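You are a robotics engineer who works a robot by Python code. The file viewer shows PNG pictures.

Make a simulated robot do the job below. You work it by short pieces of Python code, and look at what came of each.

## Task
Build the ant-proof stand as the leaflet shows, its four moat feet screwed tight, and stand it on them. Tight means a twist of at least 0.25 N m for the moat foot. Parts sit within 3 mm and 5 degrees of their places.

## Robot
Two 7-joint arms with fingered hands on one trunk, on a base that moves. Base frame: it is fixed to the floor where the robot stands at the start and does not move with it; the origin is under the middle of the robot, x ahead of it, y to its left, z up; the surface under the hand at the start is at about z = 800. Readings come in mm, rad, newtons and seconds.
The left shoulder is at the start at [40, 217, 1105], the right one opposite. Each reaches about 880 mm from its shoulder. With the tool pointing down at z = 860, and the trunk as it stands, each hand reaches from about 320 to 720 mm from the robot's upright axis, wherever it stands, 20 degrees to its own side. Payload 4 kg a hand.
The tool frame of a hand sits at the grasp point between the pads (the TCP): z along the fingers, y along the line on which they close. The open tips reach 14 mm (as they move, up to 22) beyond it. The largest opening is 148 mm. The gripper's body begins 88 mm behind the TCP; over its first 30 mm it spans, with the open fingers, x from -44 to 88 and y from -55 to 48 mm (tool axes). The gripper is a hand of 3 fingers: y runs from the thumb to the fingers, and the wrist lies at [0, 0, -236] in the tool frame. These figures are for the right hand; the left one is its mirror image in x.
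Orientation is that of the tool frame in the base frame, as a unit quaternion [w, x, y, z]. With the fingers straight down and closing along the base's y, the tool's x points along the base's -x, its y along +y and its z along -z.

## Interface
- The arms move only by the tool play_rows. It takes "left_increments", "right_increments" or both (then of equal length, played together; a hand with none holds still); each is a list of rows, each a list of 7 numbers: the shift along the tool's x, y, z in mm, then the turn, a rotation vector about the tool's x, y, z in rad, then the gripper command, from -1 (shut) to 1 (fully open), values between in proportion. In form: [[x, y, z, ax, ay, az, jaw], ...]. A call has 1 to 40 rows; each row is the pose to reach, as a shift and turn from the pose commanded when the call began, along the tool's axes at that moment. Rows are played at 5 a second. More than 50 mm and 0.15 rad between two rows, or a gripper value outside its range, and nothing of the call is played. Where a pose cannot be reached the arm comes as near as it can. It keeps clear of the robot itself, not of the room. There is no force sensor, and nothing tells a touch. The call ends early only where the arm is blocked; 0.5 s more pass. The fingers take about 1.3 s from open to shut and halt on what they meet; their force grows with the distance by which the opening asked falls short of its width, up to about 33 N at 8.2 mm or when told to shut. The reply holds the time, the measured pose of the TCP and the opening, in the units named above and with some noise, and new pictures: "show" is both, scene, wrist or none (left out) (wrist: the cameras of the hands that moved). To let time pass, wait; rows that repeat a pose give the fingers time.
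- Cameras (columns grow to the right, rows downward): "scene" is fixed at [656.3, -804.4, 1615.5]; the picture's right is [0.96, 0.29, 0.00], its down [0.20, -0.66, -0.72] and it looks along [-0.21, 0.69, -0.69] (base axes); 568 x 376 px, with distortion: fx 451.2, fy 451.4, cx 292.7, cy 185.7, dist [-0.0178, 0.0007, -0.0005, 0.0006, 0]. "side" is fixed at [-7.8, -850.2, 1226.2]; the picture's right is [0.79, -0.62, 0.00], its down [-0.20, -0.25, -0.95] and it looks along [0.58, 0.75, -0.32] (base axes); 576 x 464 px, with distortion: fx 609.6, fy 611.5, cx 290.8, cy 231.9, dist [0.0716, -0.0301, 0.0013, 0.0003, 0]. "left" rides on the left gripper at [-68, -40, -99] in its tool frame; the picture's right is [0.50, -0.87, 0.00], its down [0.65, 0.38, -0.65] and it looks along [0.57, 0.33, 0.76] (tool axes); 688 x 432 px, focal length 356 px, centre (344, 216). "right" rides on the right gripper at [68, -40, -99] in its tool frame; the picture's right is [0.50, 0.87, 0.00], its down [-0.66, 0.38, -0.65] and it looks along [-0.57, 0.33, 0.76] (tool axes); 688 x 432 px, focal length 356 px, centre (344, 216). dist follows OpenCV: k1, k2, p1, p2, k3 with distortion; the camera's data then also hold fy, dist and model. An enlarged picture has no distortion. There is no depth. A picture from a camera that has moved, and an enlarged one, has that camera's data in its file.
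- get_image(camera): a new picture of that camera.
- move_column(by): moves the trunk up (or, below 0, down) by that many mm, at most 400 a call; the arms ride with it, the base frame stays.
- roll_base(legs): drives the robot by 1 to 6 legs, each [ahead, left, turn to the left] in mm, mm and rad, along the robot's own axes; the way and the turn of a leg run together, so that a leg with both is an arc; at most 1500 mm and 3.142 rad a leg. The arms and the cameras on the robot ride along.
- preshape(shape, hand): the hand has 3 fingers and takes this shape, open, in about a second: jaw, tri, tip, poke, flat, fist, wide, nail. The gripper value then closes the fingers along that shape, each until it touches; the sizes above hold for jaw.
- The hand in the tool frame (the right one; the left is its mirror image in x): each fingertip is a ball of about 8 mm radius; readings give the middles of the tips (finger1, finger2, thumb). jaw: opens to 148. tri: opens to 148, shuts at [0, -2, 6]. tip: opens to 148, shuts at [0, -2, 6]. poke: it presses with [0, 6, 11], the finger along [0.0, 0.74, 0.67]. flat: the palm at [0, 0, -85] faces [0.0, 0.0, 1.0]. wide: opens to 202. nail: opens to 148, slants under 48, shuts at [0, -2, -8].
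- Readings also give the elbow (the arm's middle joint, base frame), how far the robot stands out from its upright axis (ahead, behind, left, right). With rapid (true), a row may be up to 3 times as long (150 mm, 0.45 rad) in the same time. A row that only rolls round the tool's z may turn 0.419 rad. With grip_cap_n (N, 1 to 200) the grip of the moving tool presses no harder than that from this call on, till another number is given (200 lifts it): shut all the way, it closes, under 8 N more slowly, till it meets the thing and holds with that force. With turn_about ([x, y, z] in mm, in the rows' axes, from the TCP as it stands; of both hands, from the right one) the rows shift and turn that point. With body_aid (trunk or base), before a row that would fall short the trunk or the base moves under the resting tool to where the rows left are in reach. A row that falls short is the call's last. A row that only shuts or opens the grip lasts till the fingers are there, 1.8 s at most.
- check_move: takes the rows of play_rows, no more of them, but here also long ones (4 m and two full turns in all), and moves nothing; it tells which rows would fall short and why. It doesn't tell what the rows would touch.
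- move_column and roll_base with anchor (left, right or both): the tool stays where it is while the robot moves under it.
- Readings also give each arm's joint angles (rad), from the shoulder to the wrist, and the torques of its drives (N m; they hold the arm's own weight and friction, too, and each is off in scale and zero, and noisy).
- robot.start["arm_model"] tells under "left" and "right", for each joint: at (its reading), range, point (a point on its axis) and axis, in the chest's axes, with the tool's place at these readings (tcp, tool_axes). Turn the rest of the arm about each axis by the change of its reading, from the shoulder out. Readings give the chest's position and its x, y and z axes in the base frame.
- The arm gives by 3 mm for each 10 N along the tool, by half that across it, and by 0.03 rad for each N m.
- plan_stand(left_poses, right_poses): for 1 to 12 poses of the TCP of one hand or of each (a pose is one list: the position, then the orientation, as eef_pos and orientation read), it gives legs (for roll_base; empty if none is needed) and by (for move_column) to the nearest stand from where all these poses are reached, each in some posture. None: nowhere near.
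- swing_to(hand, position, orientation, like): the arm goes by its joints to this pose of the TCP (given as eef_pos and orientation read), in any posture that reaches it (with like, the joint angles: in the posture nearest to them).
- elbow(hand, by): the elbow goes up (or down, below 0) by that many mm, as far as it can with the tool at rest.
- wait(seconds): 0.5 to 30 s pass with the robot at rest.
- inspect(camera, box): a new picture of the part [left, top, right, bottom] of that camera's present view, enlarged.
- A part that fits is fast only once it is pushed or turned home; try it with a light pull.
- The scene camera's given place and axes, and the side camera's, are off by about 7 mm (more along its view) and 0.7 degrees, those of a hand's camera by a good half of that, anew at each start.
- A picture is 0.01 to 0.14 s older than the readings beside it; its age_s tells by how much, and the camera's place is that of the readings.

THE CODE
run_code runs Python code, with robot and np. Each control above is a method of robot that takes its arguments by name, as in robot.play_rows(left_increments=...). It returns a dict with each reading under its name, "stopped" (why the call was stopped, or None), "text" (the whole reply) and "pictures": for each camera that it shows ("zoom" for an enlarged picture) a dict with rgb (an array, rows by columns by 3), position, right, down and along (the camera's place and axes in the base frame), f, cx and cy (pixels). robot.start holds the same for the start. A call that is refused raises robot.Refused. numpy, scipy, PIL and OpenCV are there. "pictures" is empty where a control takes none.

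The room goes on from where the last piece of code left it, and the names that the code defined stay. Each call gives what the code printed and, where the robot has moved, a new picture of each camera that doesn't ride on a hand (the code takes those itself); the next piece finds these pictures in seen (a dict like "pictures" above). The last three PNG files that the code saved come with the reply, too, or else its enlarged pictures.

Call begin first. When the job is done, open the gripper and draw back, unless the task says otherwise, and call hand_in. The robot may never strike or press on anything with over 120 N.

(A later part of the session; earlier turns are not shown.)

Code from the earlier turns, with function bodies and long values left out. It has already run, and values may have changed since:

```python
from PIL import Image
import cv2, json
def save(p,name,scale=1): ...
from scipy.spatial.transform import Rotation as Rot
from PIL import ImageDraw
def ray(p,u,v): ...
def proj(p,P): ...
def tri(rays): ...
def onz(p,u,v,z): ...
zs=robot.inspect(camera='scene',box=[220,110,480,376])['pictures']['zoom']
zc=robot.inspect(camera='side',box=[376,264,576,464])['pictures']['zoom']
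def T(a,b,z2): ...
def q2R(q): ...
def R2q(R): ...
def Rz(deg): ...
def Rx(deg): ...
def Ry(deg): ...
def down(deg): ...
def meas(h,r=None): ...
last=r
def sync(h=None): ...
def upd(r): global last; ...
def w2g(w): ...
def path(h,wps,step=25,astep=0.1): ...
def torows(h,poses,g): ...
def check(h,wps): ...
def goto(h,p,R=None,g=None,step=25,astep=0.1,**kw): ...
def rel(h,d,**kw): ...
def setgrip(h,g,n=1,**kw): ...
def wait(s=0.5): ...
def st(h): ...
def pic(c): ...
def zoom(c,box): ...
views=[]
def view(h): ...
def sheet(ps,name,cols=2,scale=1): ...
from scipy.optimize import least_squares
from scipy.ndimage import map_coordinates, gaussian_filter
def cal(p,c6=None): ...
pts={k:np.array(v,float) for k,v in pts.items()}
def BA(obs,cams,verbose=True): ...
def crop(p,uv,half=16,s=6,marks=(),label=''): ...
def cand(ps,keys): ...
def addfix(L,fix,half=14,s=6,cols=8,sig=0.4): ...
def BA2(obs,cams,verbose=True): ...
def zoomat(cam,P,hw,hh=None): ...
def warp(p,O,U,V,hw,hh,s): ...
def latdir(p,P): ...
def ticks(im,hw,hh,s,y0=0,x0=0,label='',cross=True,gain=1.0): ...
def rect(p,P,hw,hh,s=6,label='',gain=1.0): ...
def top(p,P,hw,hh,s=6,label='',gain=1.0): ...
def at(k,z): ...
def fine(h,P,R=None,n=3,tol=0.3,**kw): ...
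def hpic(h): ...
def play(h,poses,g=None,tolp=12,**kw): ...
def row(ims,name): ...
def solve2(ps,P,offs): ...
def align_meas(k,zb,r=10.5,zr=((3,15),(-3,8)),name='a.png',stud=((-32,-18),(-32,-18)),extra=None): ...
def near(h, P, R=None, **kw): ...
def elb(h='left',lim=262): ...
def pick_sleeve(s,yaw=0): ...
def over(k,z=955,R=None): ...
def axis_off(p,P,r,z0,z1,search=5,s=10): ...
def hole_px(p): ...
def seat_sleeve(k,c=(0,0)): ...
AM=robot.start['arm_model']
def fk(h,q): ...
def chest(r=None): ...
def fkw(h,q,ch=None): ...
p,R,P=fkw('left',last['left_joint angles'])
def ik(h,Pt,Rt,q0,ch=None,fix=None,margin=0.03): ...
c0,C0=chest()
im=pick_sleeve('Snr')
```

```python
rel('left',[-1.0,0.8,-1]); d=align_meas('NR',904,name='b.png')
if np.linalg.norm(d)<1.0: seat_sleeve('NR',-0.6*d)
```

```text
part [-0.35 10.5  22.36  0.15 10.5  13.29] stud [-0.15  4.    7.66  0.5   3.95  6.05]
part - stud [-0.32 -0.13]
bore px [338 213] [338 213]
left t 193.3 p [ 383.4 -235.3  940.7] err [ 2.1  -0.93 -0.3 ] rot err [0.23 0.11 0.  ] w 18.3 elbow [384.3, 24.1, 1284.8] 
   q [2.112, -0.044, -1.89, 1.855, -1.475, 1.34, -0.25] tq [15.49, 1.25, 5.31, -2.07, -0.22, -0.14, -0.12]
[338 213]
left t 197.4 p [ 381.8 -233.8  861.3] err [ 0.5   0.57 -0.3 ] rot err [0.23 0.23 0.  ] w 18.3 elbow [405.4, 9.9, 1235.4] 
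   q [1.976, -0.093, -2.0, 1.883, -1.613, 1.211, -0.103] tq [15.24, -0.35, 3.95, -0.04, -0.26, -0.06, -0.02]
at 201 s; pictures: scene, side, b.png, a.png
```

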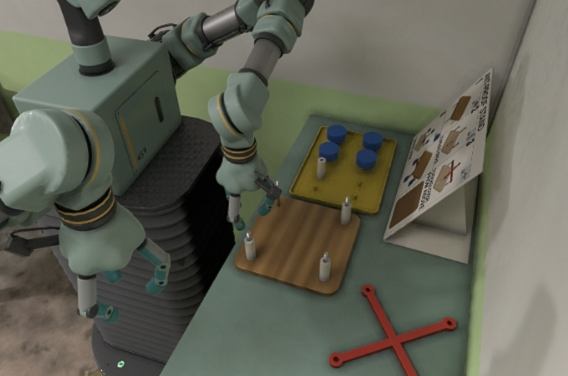

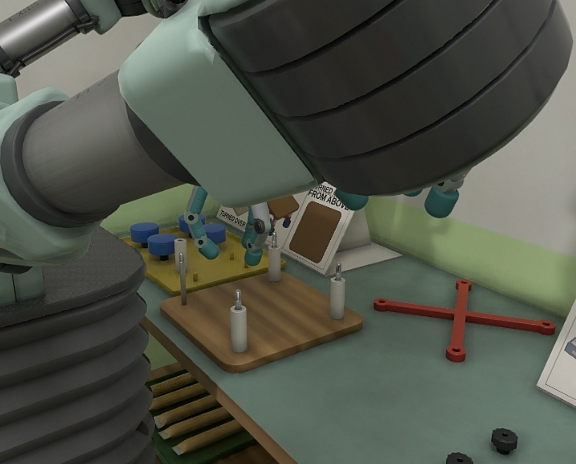

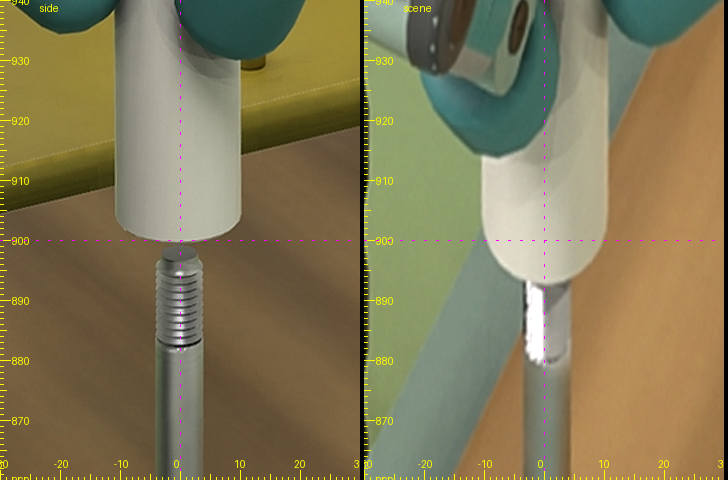

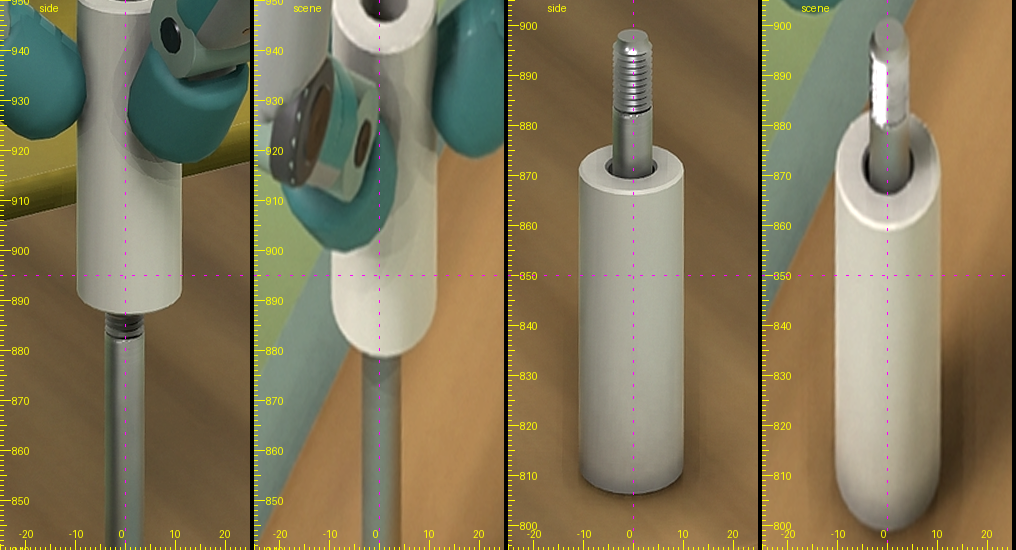

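```python
goto('left',[400,-200,985])
r=upd(robot.roll_base(legs=[[0,0,0.26]])); wait(1); sync(); print(last['robot x, y, heading'])
goto('left',[450,-30,975],down(0)); st('left')
upd(robot.elbow(hand='left',by=50)); st('left')
goto('left',at('Snl',950)); st('left')
```

```text
[31.2, -148.8, 0.263]
left t 205.5 p [450.6 -31.6 973.9] err [ 0.6 -1.6 -1.1] rot err [ 0.    0.46 -0.11] w 45.6 elbow [303.7, 197.8, 1285.9] 
   q [2.129, 0.201, -1.96, 1.77, -1.482, 1.475, -0.892] tq [18.06, 0.17, 5.31, -1.29, -0.14, -0.09, -0.03]
left t 206.7 p [450.5 -31.6 974.1] err [ 0.5 -1.6 -0.9] rot err [ 0.23  0.34 -0.11] w 45.6 elbow [280.9, 159.0, 1337.4] 
   q [2.307, 0.101, -2.213, 1.772, -1.164, 1.211, -0.965] tq [16.25, 0.6, 4.45, -2.68, -0.11, -0.09, -0.01]
left t 208.8 p [463.7  77.3 950.5] err [ 0.71 -0.89  0.5 ] rot err [ 0.23  0.34 -0.11] w 45.6 elbow [266.4, 245.6, 1302.1] 
   q [2.217, 0.342, -2.257, 1.785, -1.358, 1.285, -1.11] tq [17.74, -1.72, 4.29, -0.85, -0.23, -0.17, -0.2]
at 209 s; pictures: scene, side
```

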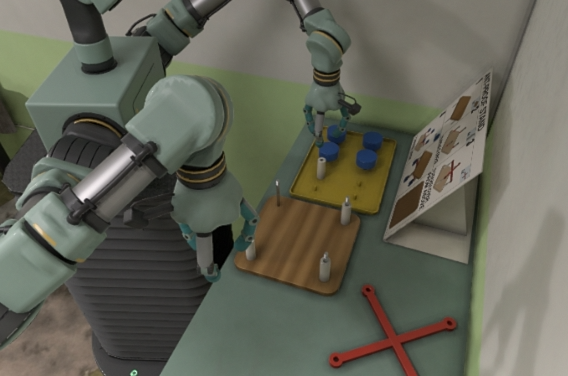

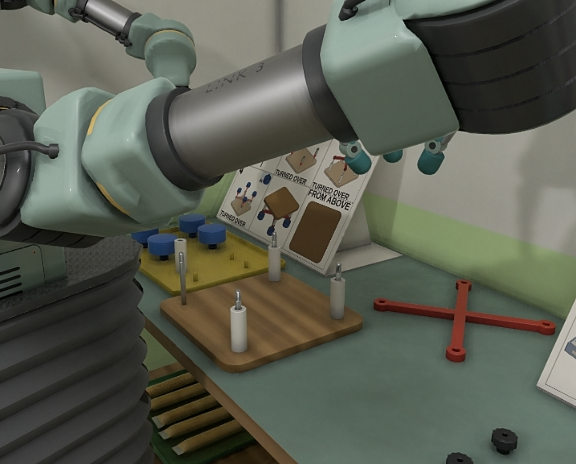

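```python
upd(robot.elbow(hand='left',by=35))
im=pick_sleeve('Snl'); over('NL')
d=align_meas('NL',905,extra=hpic('left')); row([im],'b.png')
```

```text
left t 214.3 p [464.5  77.7 852.2] err [ 1.51 -0.49 -0.8 ] rot err [ 0.23  0.34 -0.11] w 45.6 elbow [301.2, 261.3, 1231.2] 
   q [1.986, 0.36, -2.234, 1.813, -1.588, 1.192, -0.93] tq [19.45, -2.37, 6.04, -1.03, -0.08, 0.05, -0.05]
13.0 [[-12.2, 7.9, 5.4], [15.4, 8.8, 5.8], [-0.1, -10.9, 6.2]]
Traceback (most recent call last):
  File "code34", line 3, in <module>
    im=pick_sleeve('Snl'); over('NL')
  File "code26", line 19, in pick_sleeve
    assert 13<last['left_gripper_width']<22
           ^^^^^^^^^^^^^^^^^^^^^^^^^^^^^^^^
AssertionError
at 217 s; pictures: scene, side
```

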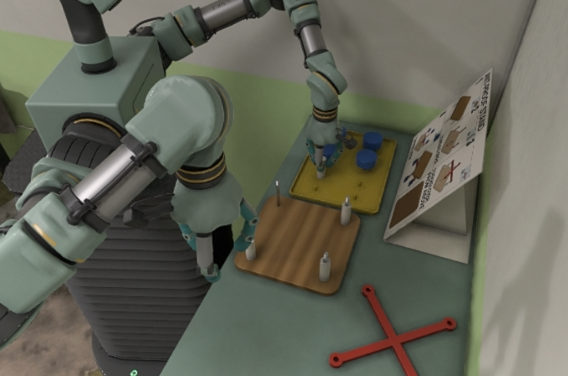

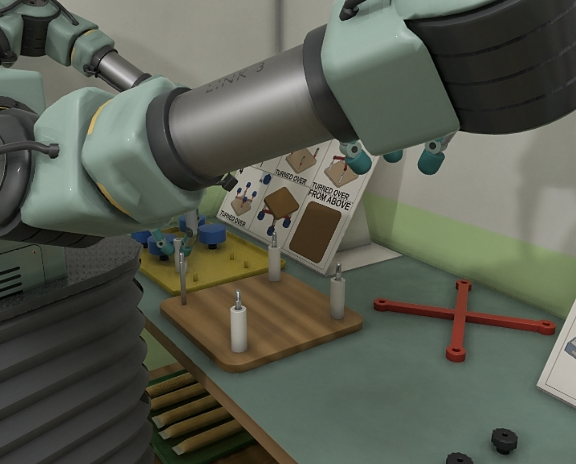

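```python
wait(0.5); print(last['left_gripper_width'],last['left_fingertips'])
row([rect('side',at('Snl',850),50,60,4),rect('scene',at('Snl',850),50,60,4),hpic('left')['rgb']],'a.png')
```

```text
12.0 [[-12.2, 7.9, 5.4], [15.4, 8.8, 5.8], [-0.1, -10.9, 6.2]]
at 218 s; pictures: scene, side, a.png
```

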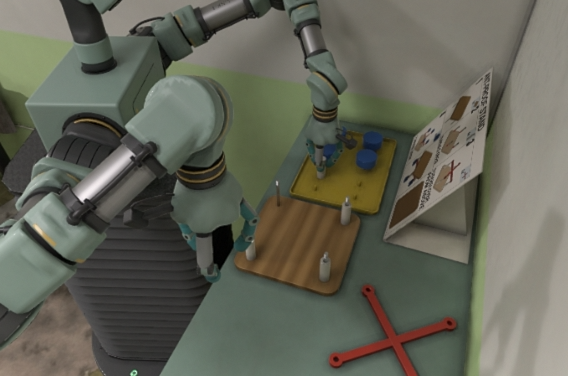

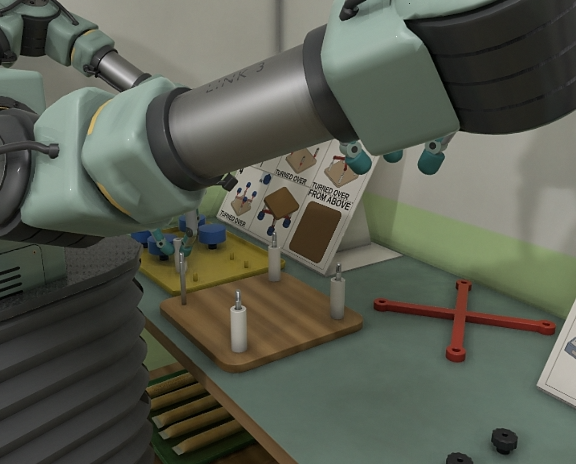

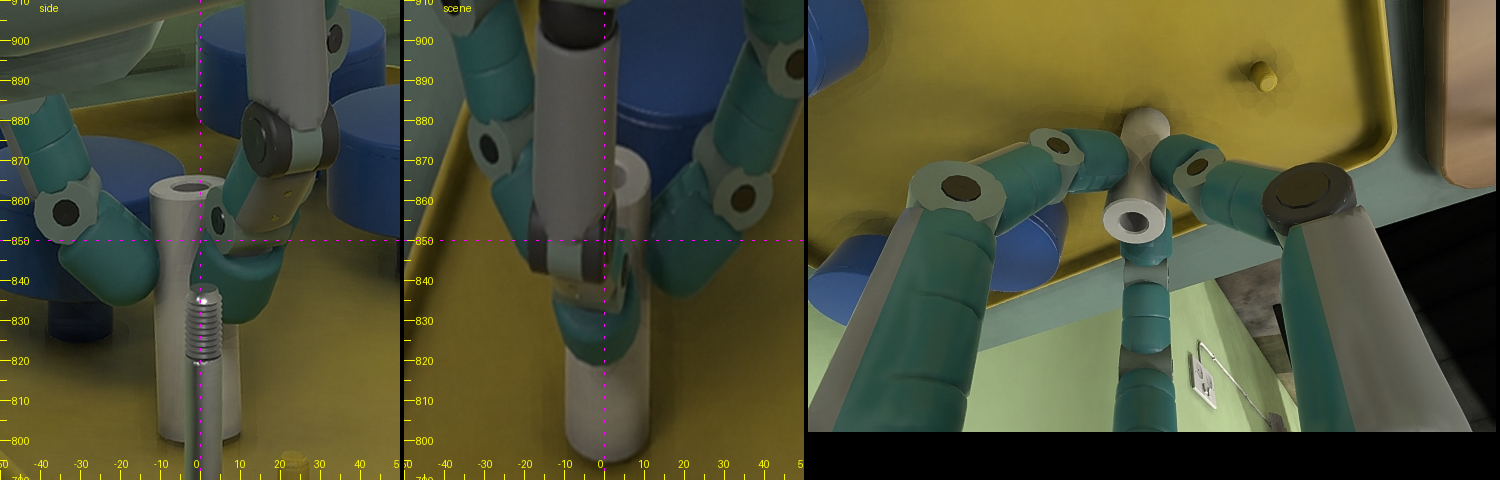

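```python
setgrip('left',w2g(40),n=2); wait(0.5)
p=hpic('left'); im=top(p,at('Snl',861.4),25,25)
rel('left',[-1,0.3,0.5]); st('left'); print(last['left_fingertips'])
setgrip('left',-1,n=3,grip_cap_n=10); print(last['left_gripper_width'],last['left_fingertips'])
setgrip('left',-1,n=3,grip_cap_n=15); print(last['left_gripper_width'],last['left_fingertips'])
row([im,rect('side',at('Snl',850),50,60,4),rect('scene',at('Snl',850),50,60,4),hpic('left')['rgb']],'a.png')
```

```text
left t 220.3 p [462.2  77.4 853. ] err [ 0.21 -1.09 -0.5 ] rot err [ 0.23  0.34 -0.23] w 40.8 elbow [301.2, 261.3, 1231.2] 
   q [1.988, 0.36, -2.234, 1.817, -1.59, 1.19, -0.929] tq [18.34, -1.41, 4.93, -0.69, -0.3, -0.16, -0.07]
[[-23.5, 14.3, 5.7], [24.0, 13.1, 6.1], [0.3, -27.9, 5.8]]
17.0 [[-12.5, 5.6, 6.3], [14.3, 7.3, 4.8], [-0.5, -15.3, 5.2]]
17.9 [[-11.8, 5.8, 5.5], [14.3, 7.3, 4.8], [-0.5, -15.3, 5.2]]
at 223 s; pictures: scene, side, a.png
```

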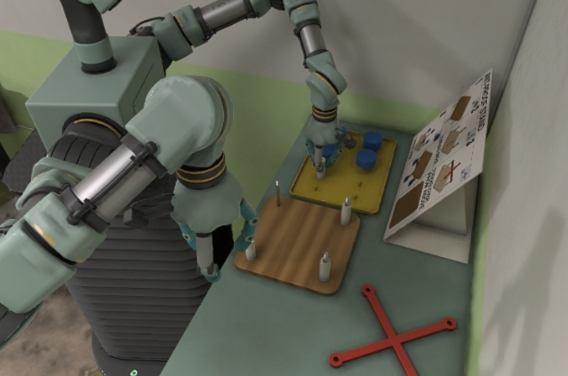

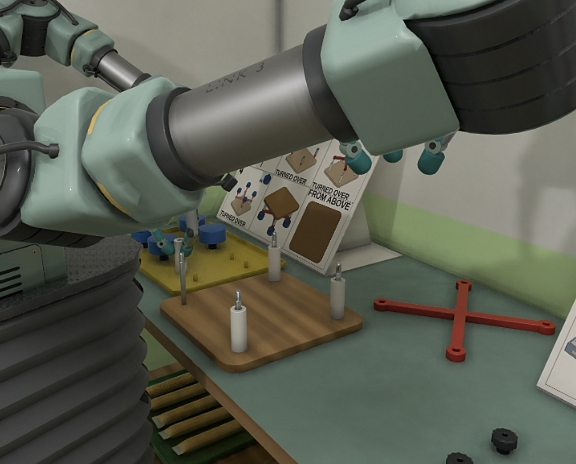

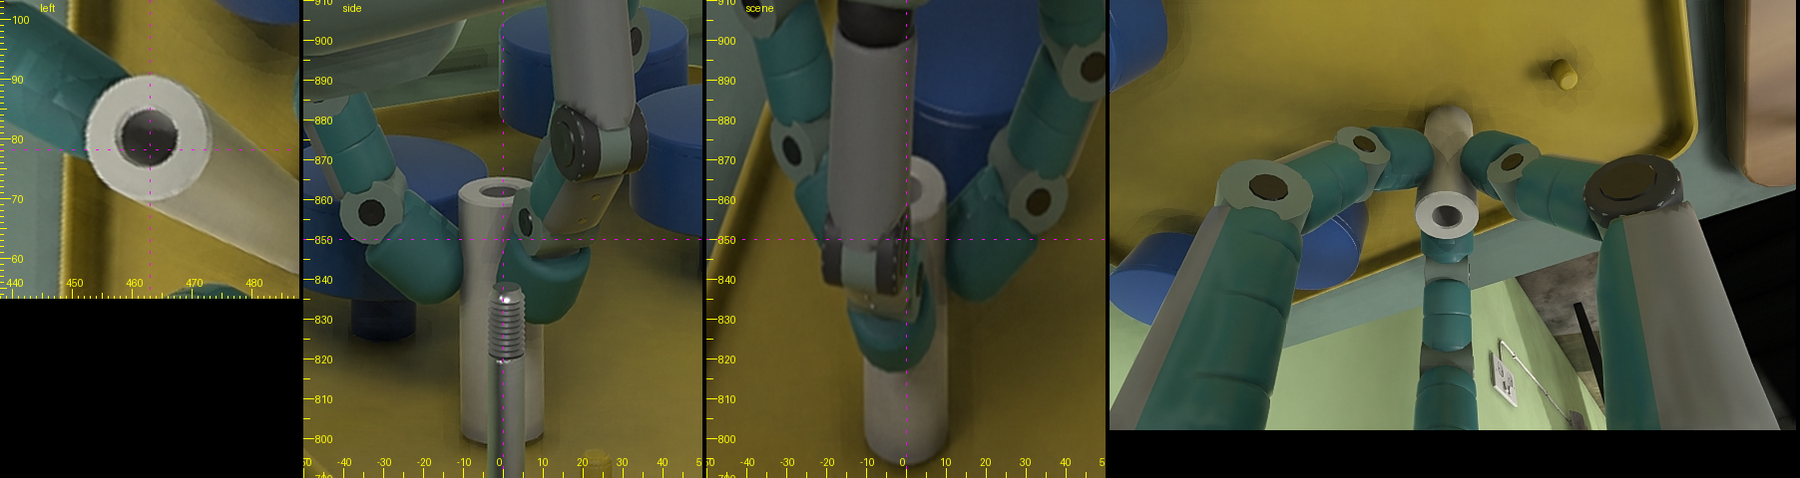

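```python
rel('left',[0,0,25],step=6); goto('left',at('Snl',975)); elb(); over('NL')
d=align_meas('NL',905,extra=hpic('left'))
```

```text
left t 229.9 p [389.4 -64.1 955.4] err [-1.01  1.2   0.4 ] rot err [-0.23  0.23  0.  ] w 17.1 elbow [302.5, 175.6, 1309.0] 
   q [2.194, 0.143, -1.983, 1.986, -1.424, 1.281, -0.609] tq [15.0, -0.19, 5.92, -1.18, -0.27, -0.15, -0.04]
part [-0.3  10.45 27.5   0.25 10.5   5.66] stud [0.1  4.05 7.28 0.6  3.95 7.8 ]
part - stud [-0.4   0.09]
at 230 s; pictures: scene, side, a.png
```

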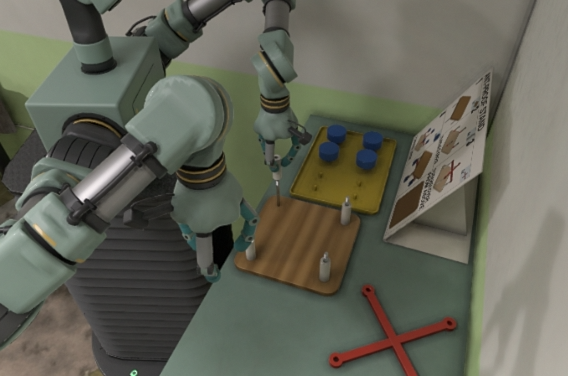

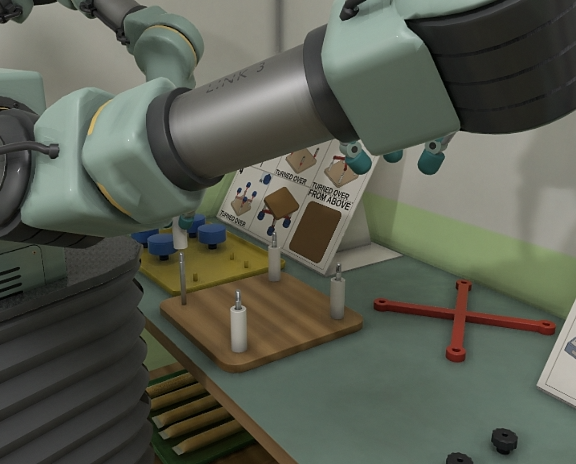

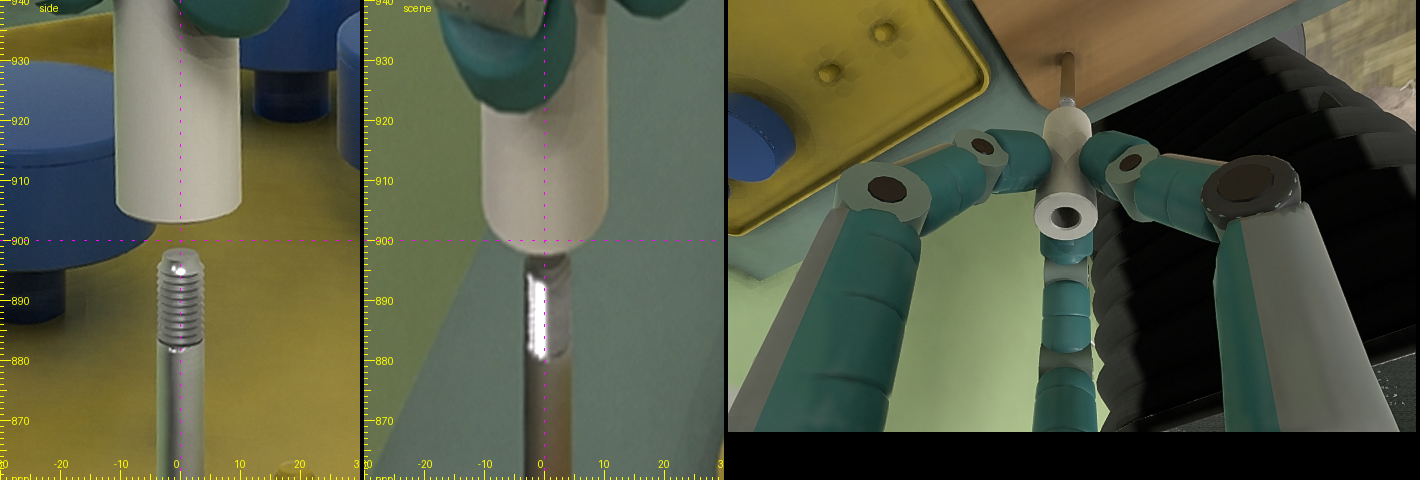

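```python
rel('left',[0,0,-2]); seat_sleeve('NL',(0.1,0))
```

```text
bore px [339 217] [338 216]
left t 232.7 p [390.9 -65.5 940.2] err [ 0.39 -0.2   0.2 ] rot err [-0.23  0.11  0.  ] w 17.1 elbow [307.5, 175.5, 1303.9] 
   q [2.168, 0.138, -2.002, 2.002, -1.456, 1.25, -0.571] tq [15.1, 0.28, 5.67, -1.53, -0.17, 0.02, -0.01]
[339 215]
left t 237.2 p [391.3 -65.6 862.8] err [ 0.79 -0.3  -0.1 ] rot err [-0.23  0.11  0.  ] w 17.7 elbow [333.3, 161.8, 1256.6] 
   q [2.042, 0.079, -2.115, 2.025, -1.599, 1.101, -0.41] tq [16.31, -0.46, 5.01, -1.02, -0.13, -0.05, -0.01]
at 240 s; pictures: scene, side, a.png
```

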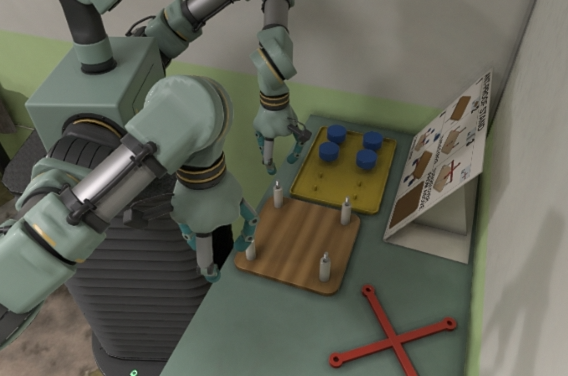

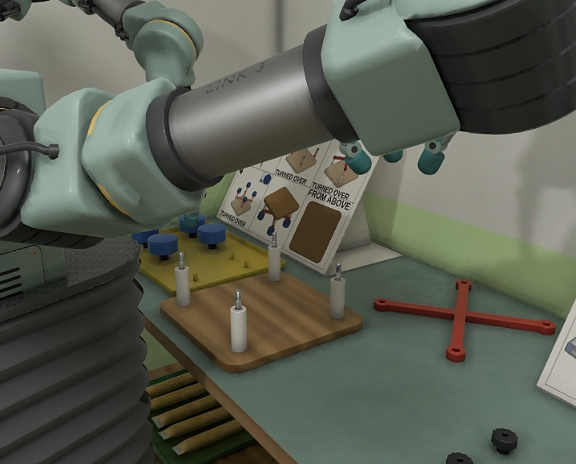

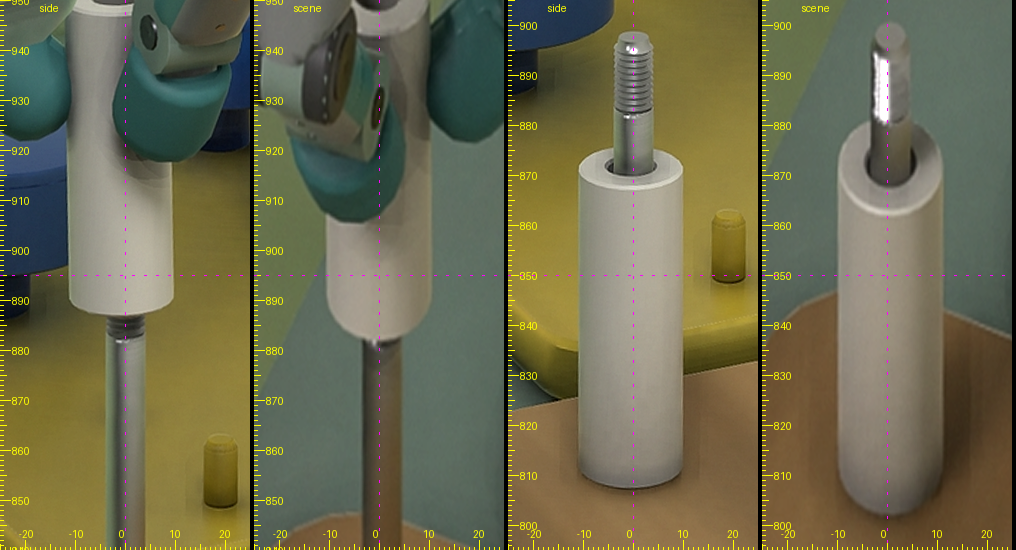

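```python
goto('left',[440,-20,1000]); goto('left',[475,40,990],down(118),g=1); st('left')
CC=np.mean([pts[k] for k in('C1','C2','C3','C4')],0); 
dd=pts['C2']-pts['C3']; d2=pts['C1']-pts['C4']; ca=(np.degrees(np.arctan2(dd[1],dd[0]))+np.degrees(np.arctan2(d2[1],d2[0]))-90)/2; print(CC,ca)
ux=Rz(ca)@[1,0,0]; uy=Rz(ca)@[0,1,0]
G=CC-42*ux+5.5*uy
print(G, check('right',[([G[0],G[1],1000],down(ca)),([G[0],G[1],818],down(ca))]))
goto('right',[600,-400,1020],down(ca)); near('right',[G[0],G[1],900],down(ca),g=w2g(46)); st('right')
near('right',[G[0],G[1],850],step=15); st('right')
p=hpic('right'); row([top(p,[CC[0]-20,CC[1],809],120,120,3,gain=1.4),p],'a.png')
row([rect('side',[G[0],G[1],820],60,50,5,gain=1.3),rect('scene',[G[0],G[1],820],60,50,5,gain=1.3)],'b.png')
```

```text
left t 246.4 p [475.5  38.8 989.2] err [ 0.5 -1.2 -0.8] rot err [ 0.1  -0.06 -0.16] w 147.7 elbow [268.3, 203.1, 1330.4] 
   q [2.297, 0.23, -2.258, 1.693, -1.222, 1.321, 0.888] tq [17.54, -0.63, 4.96, -2.75, -0.06, -0.11, -0.02]
[ 715.18 -342.9   809.09] 34.522938753067365
[ 677.46 -362.17  809.09] every row is in reach
right fingertips at the last pose, as now bent (base frame): [[644.0, -363.0, 812.0], [692.0, -330.0, 812.0], [697.0, -389.0, 812.0]]
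right t 252.0 p [ 678.3 -361.5  900.2] err [0.84 0.67 0.2 ] rot err [ 0.14 -0.08  0.03] w 44.9 elbow [443.5, -518.4, 1164.1] 
   q [1.831, 0.829, -1.932, 1.316, -1.897, 1.744, 1.14] tq [13.37, -2.95, 8.13, -1.38, -0.08, -0.18, 0.24]
right t 254.6 p [ 678.6 -363.4  849.2] err [ 1.14 -1.23 -0.8 ] rot err [ 0.14 -0.08  0.03] w 44.9 elbow [447.1, -520.0, 1138.3] 
   q [1.726, 0.838, -1.911, 1.323, -1.908, 1.642, 1.194] tq [13.08, -2.07, 8.39, -1.15, -0.04, -0.09, 0.24]
at 255 s; pictures: scene, side, a.png, b.png
```

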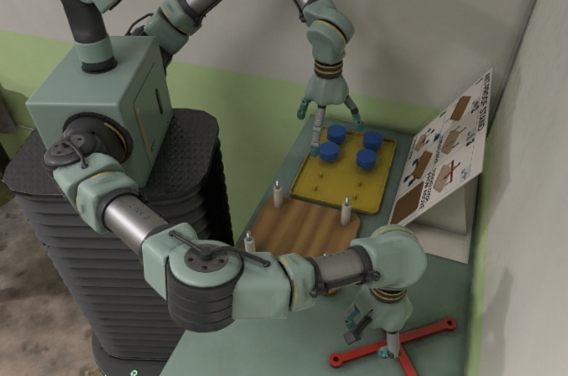

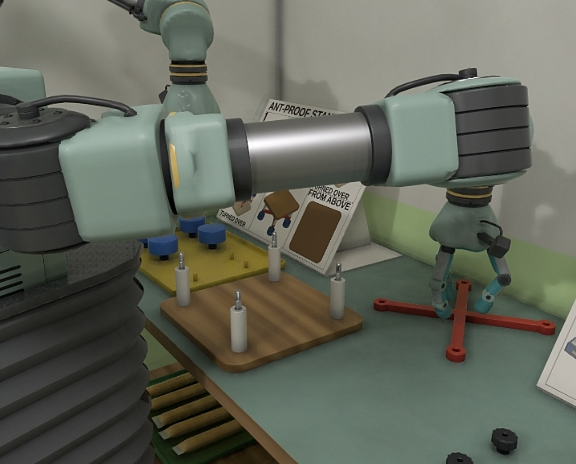

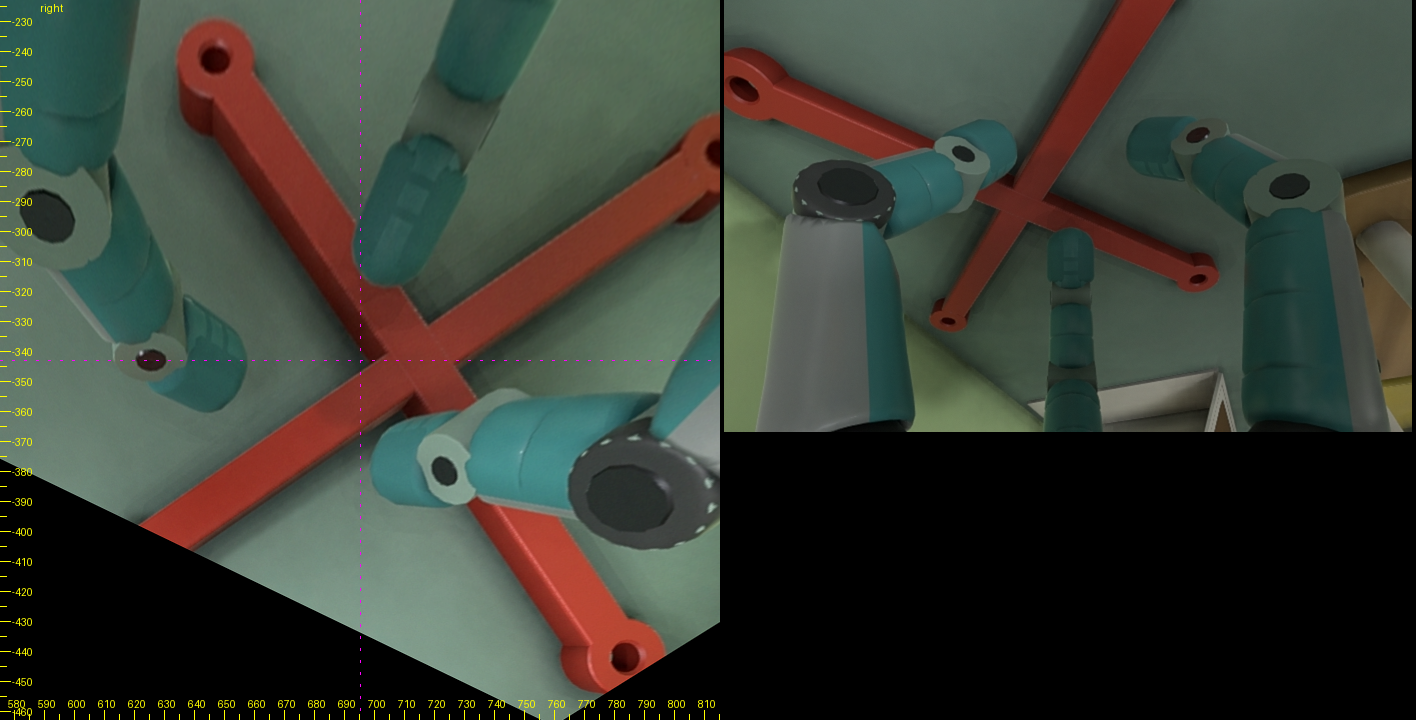

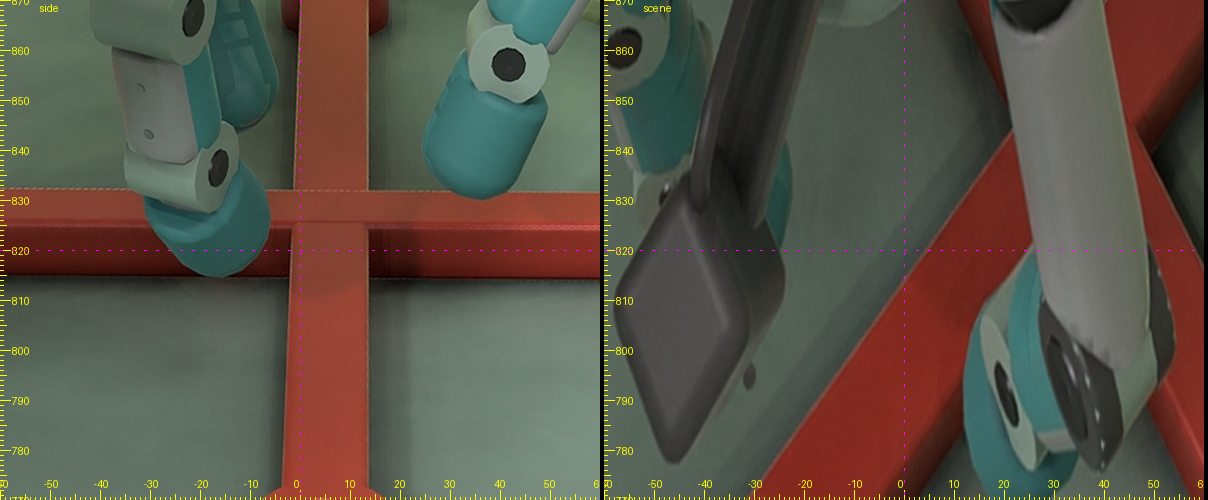

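```python
G=CC-47*ux+5.5*uy
setgrip('right',w2g(37),n=2)
near('right',[G[0],G[1],832],step=8); st('right'); print(last['right_fingertips'])
a=rect('side',[G[0],G[1],815],50,35,5,gain=1.3)
near('right',[G[0],G[1],819],step=3); st('right')
row([a,rect('side',[G[0],G[1],815],50,35,5,gain=1.3),hpic('right')],'a.png')
```

```text
right t 256.7 p [ 672.7 -365.3  831.3] err [-0.64 -0.3  -0.7 ] rot err [ 0.14 -0.08  0.03] w 36.1 elbow [446.4, -521.4, 1133.4] 
   q [1.721, 0.843, -1.955, 1.339, -1.876, 1.58, 1.223] tq [13.09, -2.42, 8.93, -1.31, -0.05, -0.13, 0.23]
[[23.0, 13.6, 5.7], [-22.4, 12.4, 6.8], [0.1, -26.1, 6.0]]
right t 258.6 p [ 673.5 -365.   818.1] err [ 0.16  0.   -0.9 ] rot err [ 0.14 -0.08  0.03] w 36.1 elbow [445.4, -522.3, 1125.1] 
   q [1.691, 0.84, -1.95, 1.332, -1.878, 1.553, 1.232] tq [12.83, -1.28, 8.01, -1.31, 0.04, -0.19, 0.17]
at 259 s; pictures: scene, side, a.png
```

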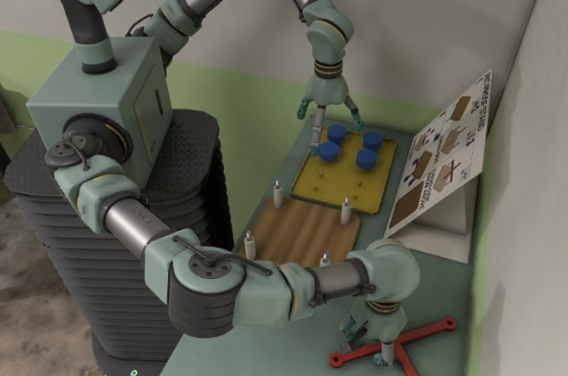

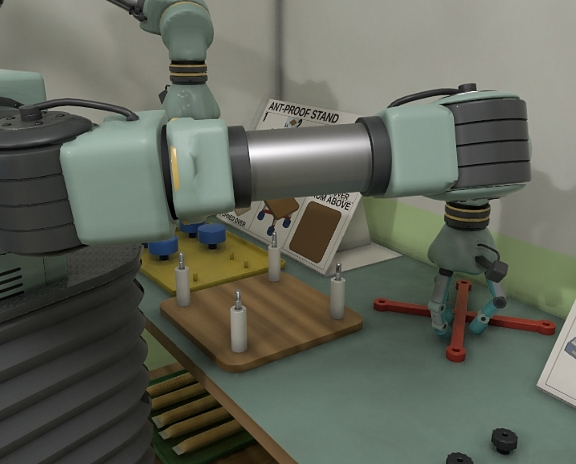

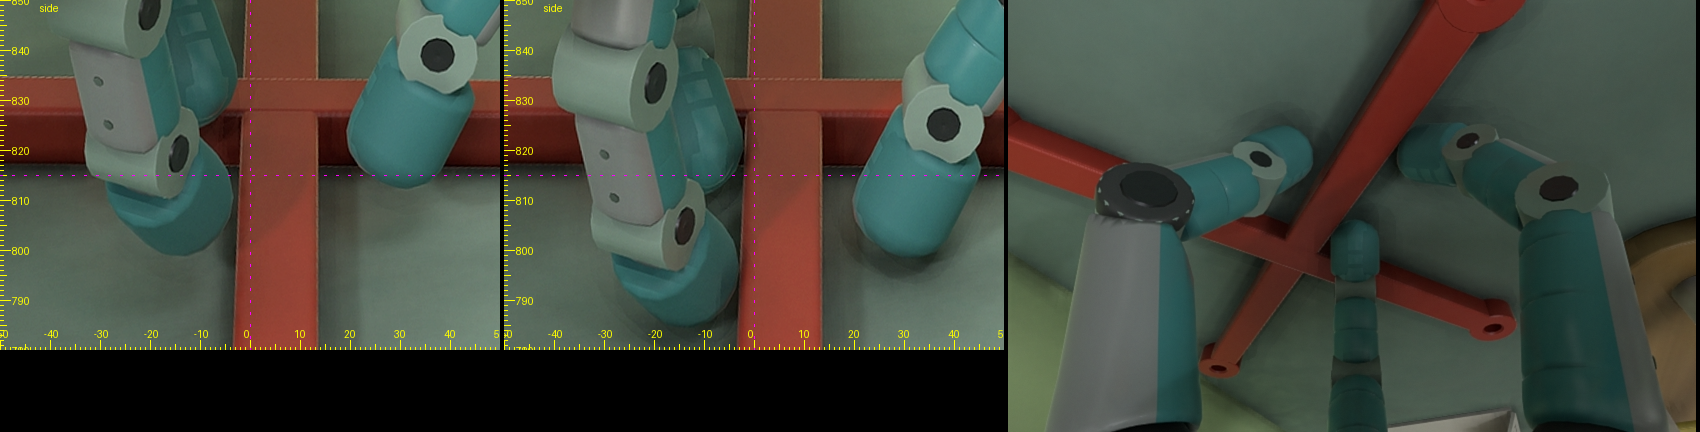

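```python
rel('right',1.3*uy+[0,0,-1.5]); st('right')
setgrip('right',-1,n=3,grip_cap_n=10); print(last['right_gripper_width'],last['right_fingertips'])
setgrip('right',-1,n=3,grip_cap_n=25); print(last['right_gripper_width'],last['right_fingertips'])
a=rect('side',[G[0],G[1],815],50,35,5,gain=1.3)
rel('right',[0,0,16],step=4); st('right'); print(last['right_fingertips'])
row([a,rect('side',[G[0],G[1],825],50,35,5,gain=1.3),hpic('right')],'a.png')
```

```text
right t 259.2 p [ 672.4 -365.7  816.8] err [-0.2  -1.77 -0.7 ] rot err [ 0.14 -0.08  0.03] w 36.1 elbow [448.3, -522.5, 1123.6] 
   q [1.688, 0.841, -1.95, 1.335, -1.88, 1.548, 1.237] tq [12.85, -1.9, 8.58, -1.06, -0.18, -0.3, 0.26]
17.8 [[14.3, 8.5, 5.0], [-7.0, 6.7, 7.3], [-0.1, -20.1, 6.6]]
17.8 [[7.8, 5.9, 1.4], [-3.5, 7.2, 4.7], [-0.3, -18.6, 4.2]]
right t 262.8 p [ 672.7 -365.4  832.2] err [ 0.1  -1.47 -1.3 ] rot err [ 0.14 -0.08  0.03] w 17.8 elbow [445.6, -524.6, 1134.5] 
   q [1.721, 0.845, -1.951, 1.344, -1.88, 1.583, 1.225] tq [14.11, -2.11, 8.67, -1.15, 0.13, -0.15, 0.08]
[[7.8, 5.9, 1.4], [-3.1, 5.9, 4.6], [-0.3, -18.6, 4.2]]
at 263 s; pictures: scene, side, a.png
```

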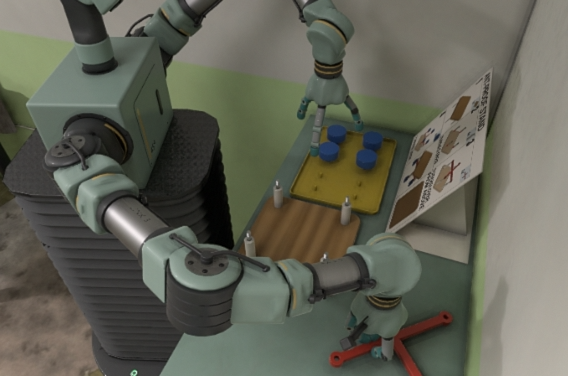

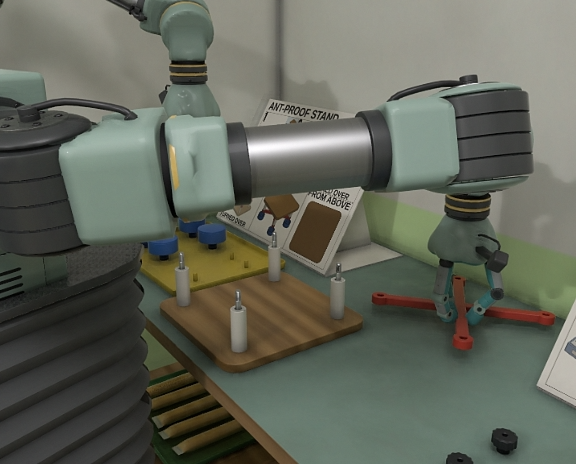

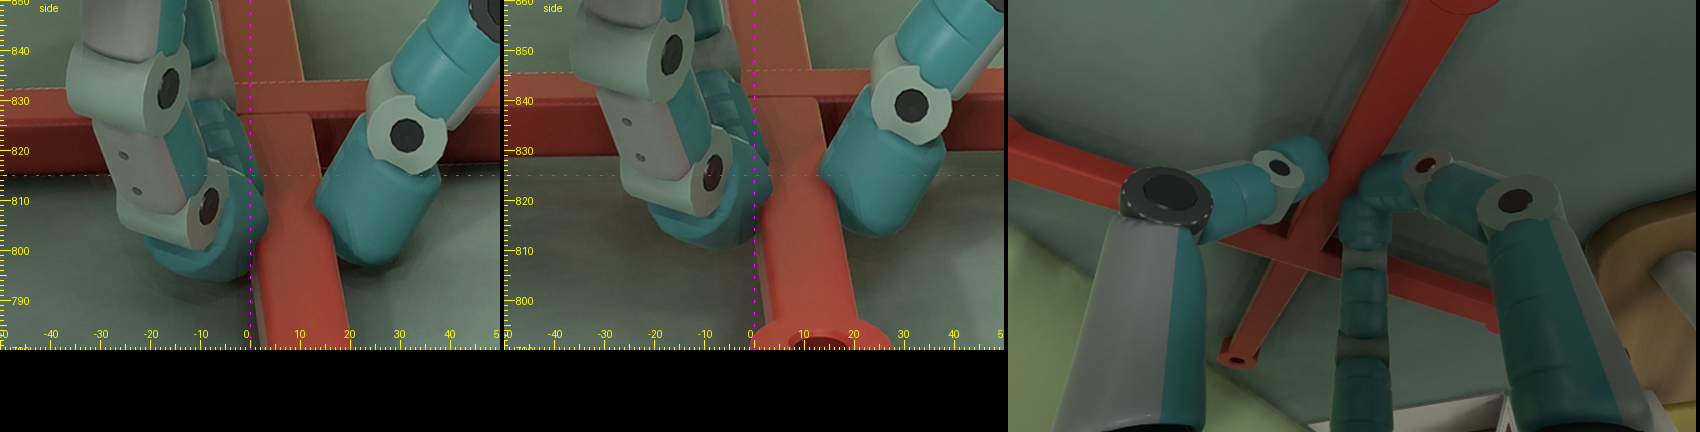

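```python
HL=170.2/np.sqrt(2)
HOLES=np.array([[HL,0,0],[0,HL,0],[-HL,0,0],[0,-HL,0]])   # FL, NL, NR, FR once placed; z=0 is the top face
def rays(p,uv):
    q=cal(p); f=q['f']; fy=q.get('fy',f)
    if q.get('dist') is not None:
        K=np.array([[f,0,q['cx']],[0,fy,q['cy']],[0,0,1.]])
        xy=cv2.undistortPoints(uv.reshape(-1,1,2).astype(float),K,np.array(q['dist'],float)).reshape(-1,2)
    else: xy=np.stack([(uv[:,0]-q['cx'])/f,(uv[:,1]-q['cy'])/fy],1)
    d=xy[:,:1]*q['right']+xy[:,1:]*q['down']+q['along']
    return q['position'],d/np.linalg.norm(d,axis=1)[:,None]
def contour_pts(F,thr,minarea=40,stride=2):
    m=(F>thr).astype(np.uint8); cs,_=cv2.findContours(m,cv2.RETR_EXTERNAL,cv2.CHAIN_APPROX_NONE)
    cs=[c[:,0] for c in cs if cv2.contourArea(c)>minarea]
    if not cs: return np.zeros((0,2))
    P=np.concatenate(cs)[::stride].astype(float); H,W=F.shape
    P=P[(P[:,0]>3)&(P[:,1]>3)&(P[:,0]<W-4)&(P[:,1]<H-4)]
    gy,gx=np.gradient(gaussian_filter(F,1.0)); n=-np.stack([map_coordinates(gx,P.T[::-1],order=1),map_coordinates(gy,P.T[::-1],order=1)],1); n/=np.linalg.norm(n,axis=1)[:,None]+1e-9
    ts=np.arange(-2.5,3.01,0.25); V=np.stack([map_coordinates(F,(P+t*n).T[::-1],order=1) for t in ts],1)
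    lo,hi=V[:,-1:],V[:,:1]; fr=np.clip((V-lo)/(hi-lo+1e-6),0,1); t=ts[0]+fr.sum(1)*0.25-0.125
    return P+t[:,None]*n+0.5
def redpts(p):
    a=gaussian_filter(np.asarray(p['rgb']).astype(float),(.5,.5,0)); R_,G_,B_=a[...,0],a[...,1],a[...,2]
    F=(R_-1.55*G_+0.0*B_)
    F=np.clip(F,-25,25)
    return contour_pts(F,6)
def cross_sdf(Q):
    x,y=np.abs(Q[...,0]),np.abs(Q[...,1]); a,b=np.maximum(x,y),np.minimum(x,y)
    return np.minimum(np.hypot(a-HL,b)-12.9,np.hypot(np.maximum(a-HL,0),b)-7)
def cross_res(o,d,t,R):
    o=(o-t)@R; d=d@R; zs_=np.linspace(-11.7,-0.3,20)
    s=(zs_[None]-o[2])/d[:,2:]; Q=o+s[...,None]*d[:,None]
    return cross_sdf(Q).min(1)
def fit_cross(ps,t,R,gates=(12,5,2.5,1.5),prior=None,verbose=True):
    data=[rays(p,redpts(p)) for p in ps]
    x=np.zeros(6+len(ps))
    for g in gates:
        def pose(x): return t+x[:3],Rot.from_rotvec(x[3:6]/100).as_matrix()@R
        sel=[np.abs(cross_res(o,d,*pose(x))-x[6+i])<g for i,(o,d) in enumerate(data)]
        w=[min(1,np.sqrt(400/max(m.sum(),1))) for m in sel]
        f=lambda x: np.concatenate([w[i]*(cross_res(o,d[m],*pose(x))-x[6+i]) for i,((o,d),m) in enumerate(zip(data,sel))]+[x[6:]*3])
        s=least_squares(f,x,loss='soft_l1',f_scale=g/5); x=s.x
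    t,R=pose(x)
    if verbose:
        print('cross centre',t,'rpy',Rot.from_matrix(R).as_euler('xyz',degrees=True),'n',[int(m.sum()) for m in sel],'rms',[round(float(np.std(cross_res(o,d[m],t,R))),2) for (o,d),m in zip(data,sel)],'bias',x[6:])
    return t,R
def draw_cross(p,t,R,scale=1):
    q=cal(p); I=Image.fromarray(np.asarray(p['rgb'])); I=I.resize((int(I.width*scale),int(I.height*scale)),Image.LANCZOS); d=ImageDraw.Draw(I)
    a=np.linspace(0,2*np.pi,24,endpoint=False)
    for h in HOLES:
        for r_,z in((12.9,0),(12.9,-12),(5,-1)):
            for u,v in proj(q,t+(h+np.stack([r_*np.cos(a),r_*np.sin(a),z+0*a],1))@R.T)*scale: d.point((u,v),fill=(0,255,0) if z>-5 else (255,255,0))
    return np.asarray(I)
fit_cross([views[12],views[11],zc,zs],CC+1,Rz(ca+1))
ps=[zoomat('side',CC+[0,0,15],140,60),zoomat('scene',CC+[0,0,15],140,120),hpic('right')]
tc,Rc=fit_cross(ps,CC+[0,0,14],Rz(ca+3)); print((tc+HOLES@Rc.T))
row([draw_cross(p,tc,Rc) for p in ps],'a.png')
```

```text
cross centre [ 716.77 -342.32  808.47] rpy [ 0.01  0.12 34.65] n [407, 404, 600, 281] rms [0.5, 0.53, 0.45, 0.78] bias [-0.03 -0.11  0.09  0.75]
cross centre [ 712.61 -342.26  822.84] rpy [ 0.85  3.4  38.92] n [555, 397, 478] rms [0.57, 0.5, 1.01] bias [-0.05  0.34 -0.29]
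[[ 806.08 -266.78  815.69]
 [ 637.09 -248.58  824.63]
 [ 619.15 -417.74  829.98]
 [ 788.14 -435.95  821.05]]
at 263 s; pictures: a.png
```

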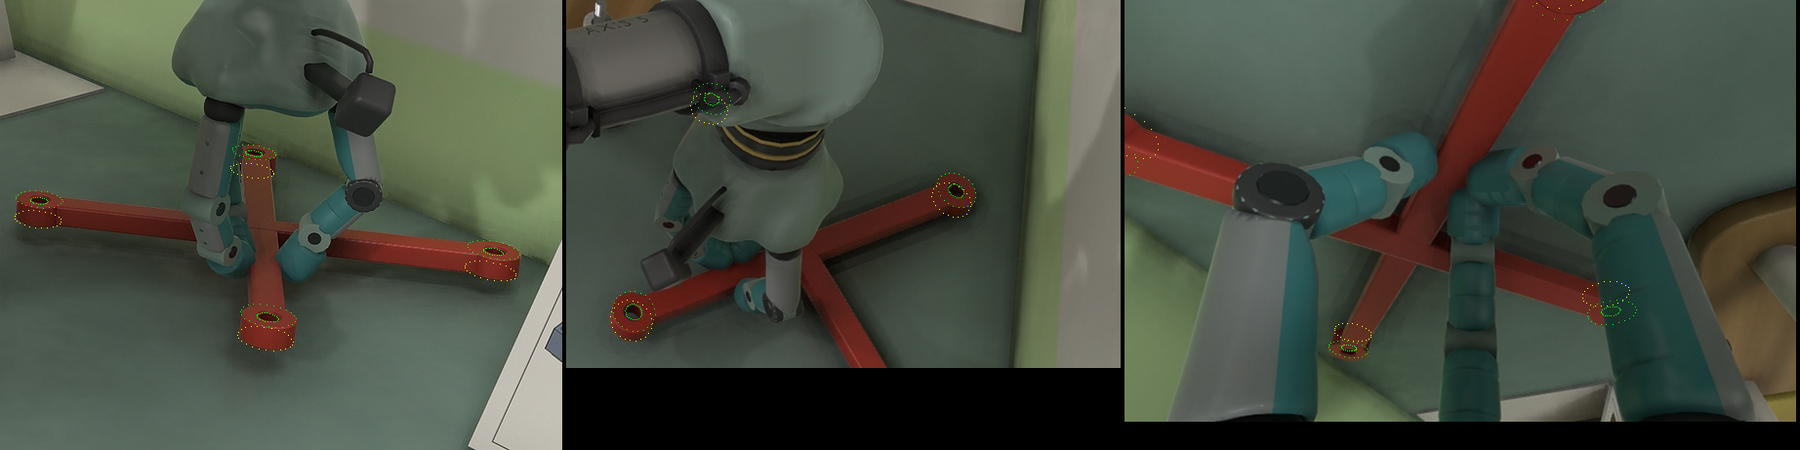

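```python
rel('right',[0,0,-15],step=3); st('right')
setgrip('right',w2g(34),n=2); rel('right',[0,0,70],step=10); setgrip('right',w2g(80))
ps=[zoomat('side',CC,140,60),zoomat('scene',CC,140,120),hpic('right')]
tc,Rc=fit_cross(ps,np.array([712.6,-342,809]),Rz(38.9)); print((tc+HOLES@Rc.T))
row([draw_cross(p,tc,Rc) for p in ps],'a.png')
ca=Rot.from_matrix(Rc).as_euler('xyz',degrees=True)[2]; yw=ca-45
uy=Rz(yw)@[0,1,0]; G=tc-13.5*uy
near('right',[G[0],G[1],880],down(yw),g=w2g(66)); near('right',[G[0],G[1],835],step=10); st('right'); print(last['right_fingertips'])
p=hpic('right'); t2,R2=fit_cross([p,zoomat('side',CC,140,60)],tc,Rc,gates=(4,2,1.5))
row([rect('side',[tc[0],tc[1],815],70,45,4,gain=1.3),rect('scene',[tc[0],tc[1],815],70,45,4,gain=1.3),p],'b.png')
```

```text
right t 264.2 p [ 672.9 -365.5  819. ] err [ 0.3  -1.57  0.5 ] rot err [ 0.14 -0.08  0.03] w 17.8 elbow [446.4, -520.1, 1125.0] 
   q [1.689, 0.841, -1.946, 1.335, -1.881, 1.555, 1.236] tq [13.61, -0.98, 8.67, -0.72, -0.21, -0.29, 0.25]
cross centre [ 713.42 -342.75  808.71] rpy [ 0.02  0.16 38.57] n [727, 463, 618] rms [0.56, 0.38, 0.85] bias [0.02 0.38 0.35]
[[ 807.51 -267.7   808.38]
 [ 638.38 -248.66  808.75]
 [ 619.33 -417.79  809.03]
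 [ 788.46 -436.83  808.66]]
right t 273.4 p [ 713.5 -357.7  834.7] err [ 1.59 -1.54 -0.3 ] rot err [-0.22  0.13  0.  ] w 65.2 elbow [464.0, -485.5, 1120.0] 
   q [1.662, 0.73, -1.881, 1.086, -1.894, 1.653, 1.778] tq [13.93, -1.54, 7.77, -1.46, 0.0, -0.25, 0.25]
[[34.8, 21.4, 6.1], [-35.3, 19.6, 6.4], [0.8, -40.7, 5.4]]
cross centre [ 714.64 -342.45  808.15] rpy [-0.01  0.09 38.5 ] n [626, 702] rms [0.51, 0.41] bias [ 0.62 -0.02]
at 273 s; pictures: scene, side, a.png, b.png
```

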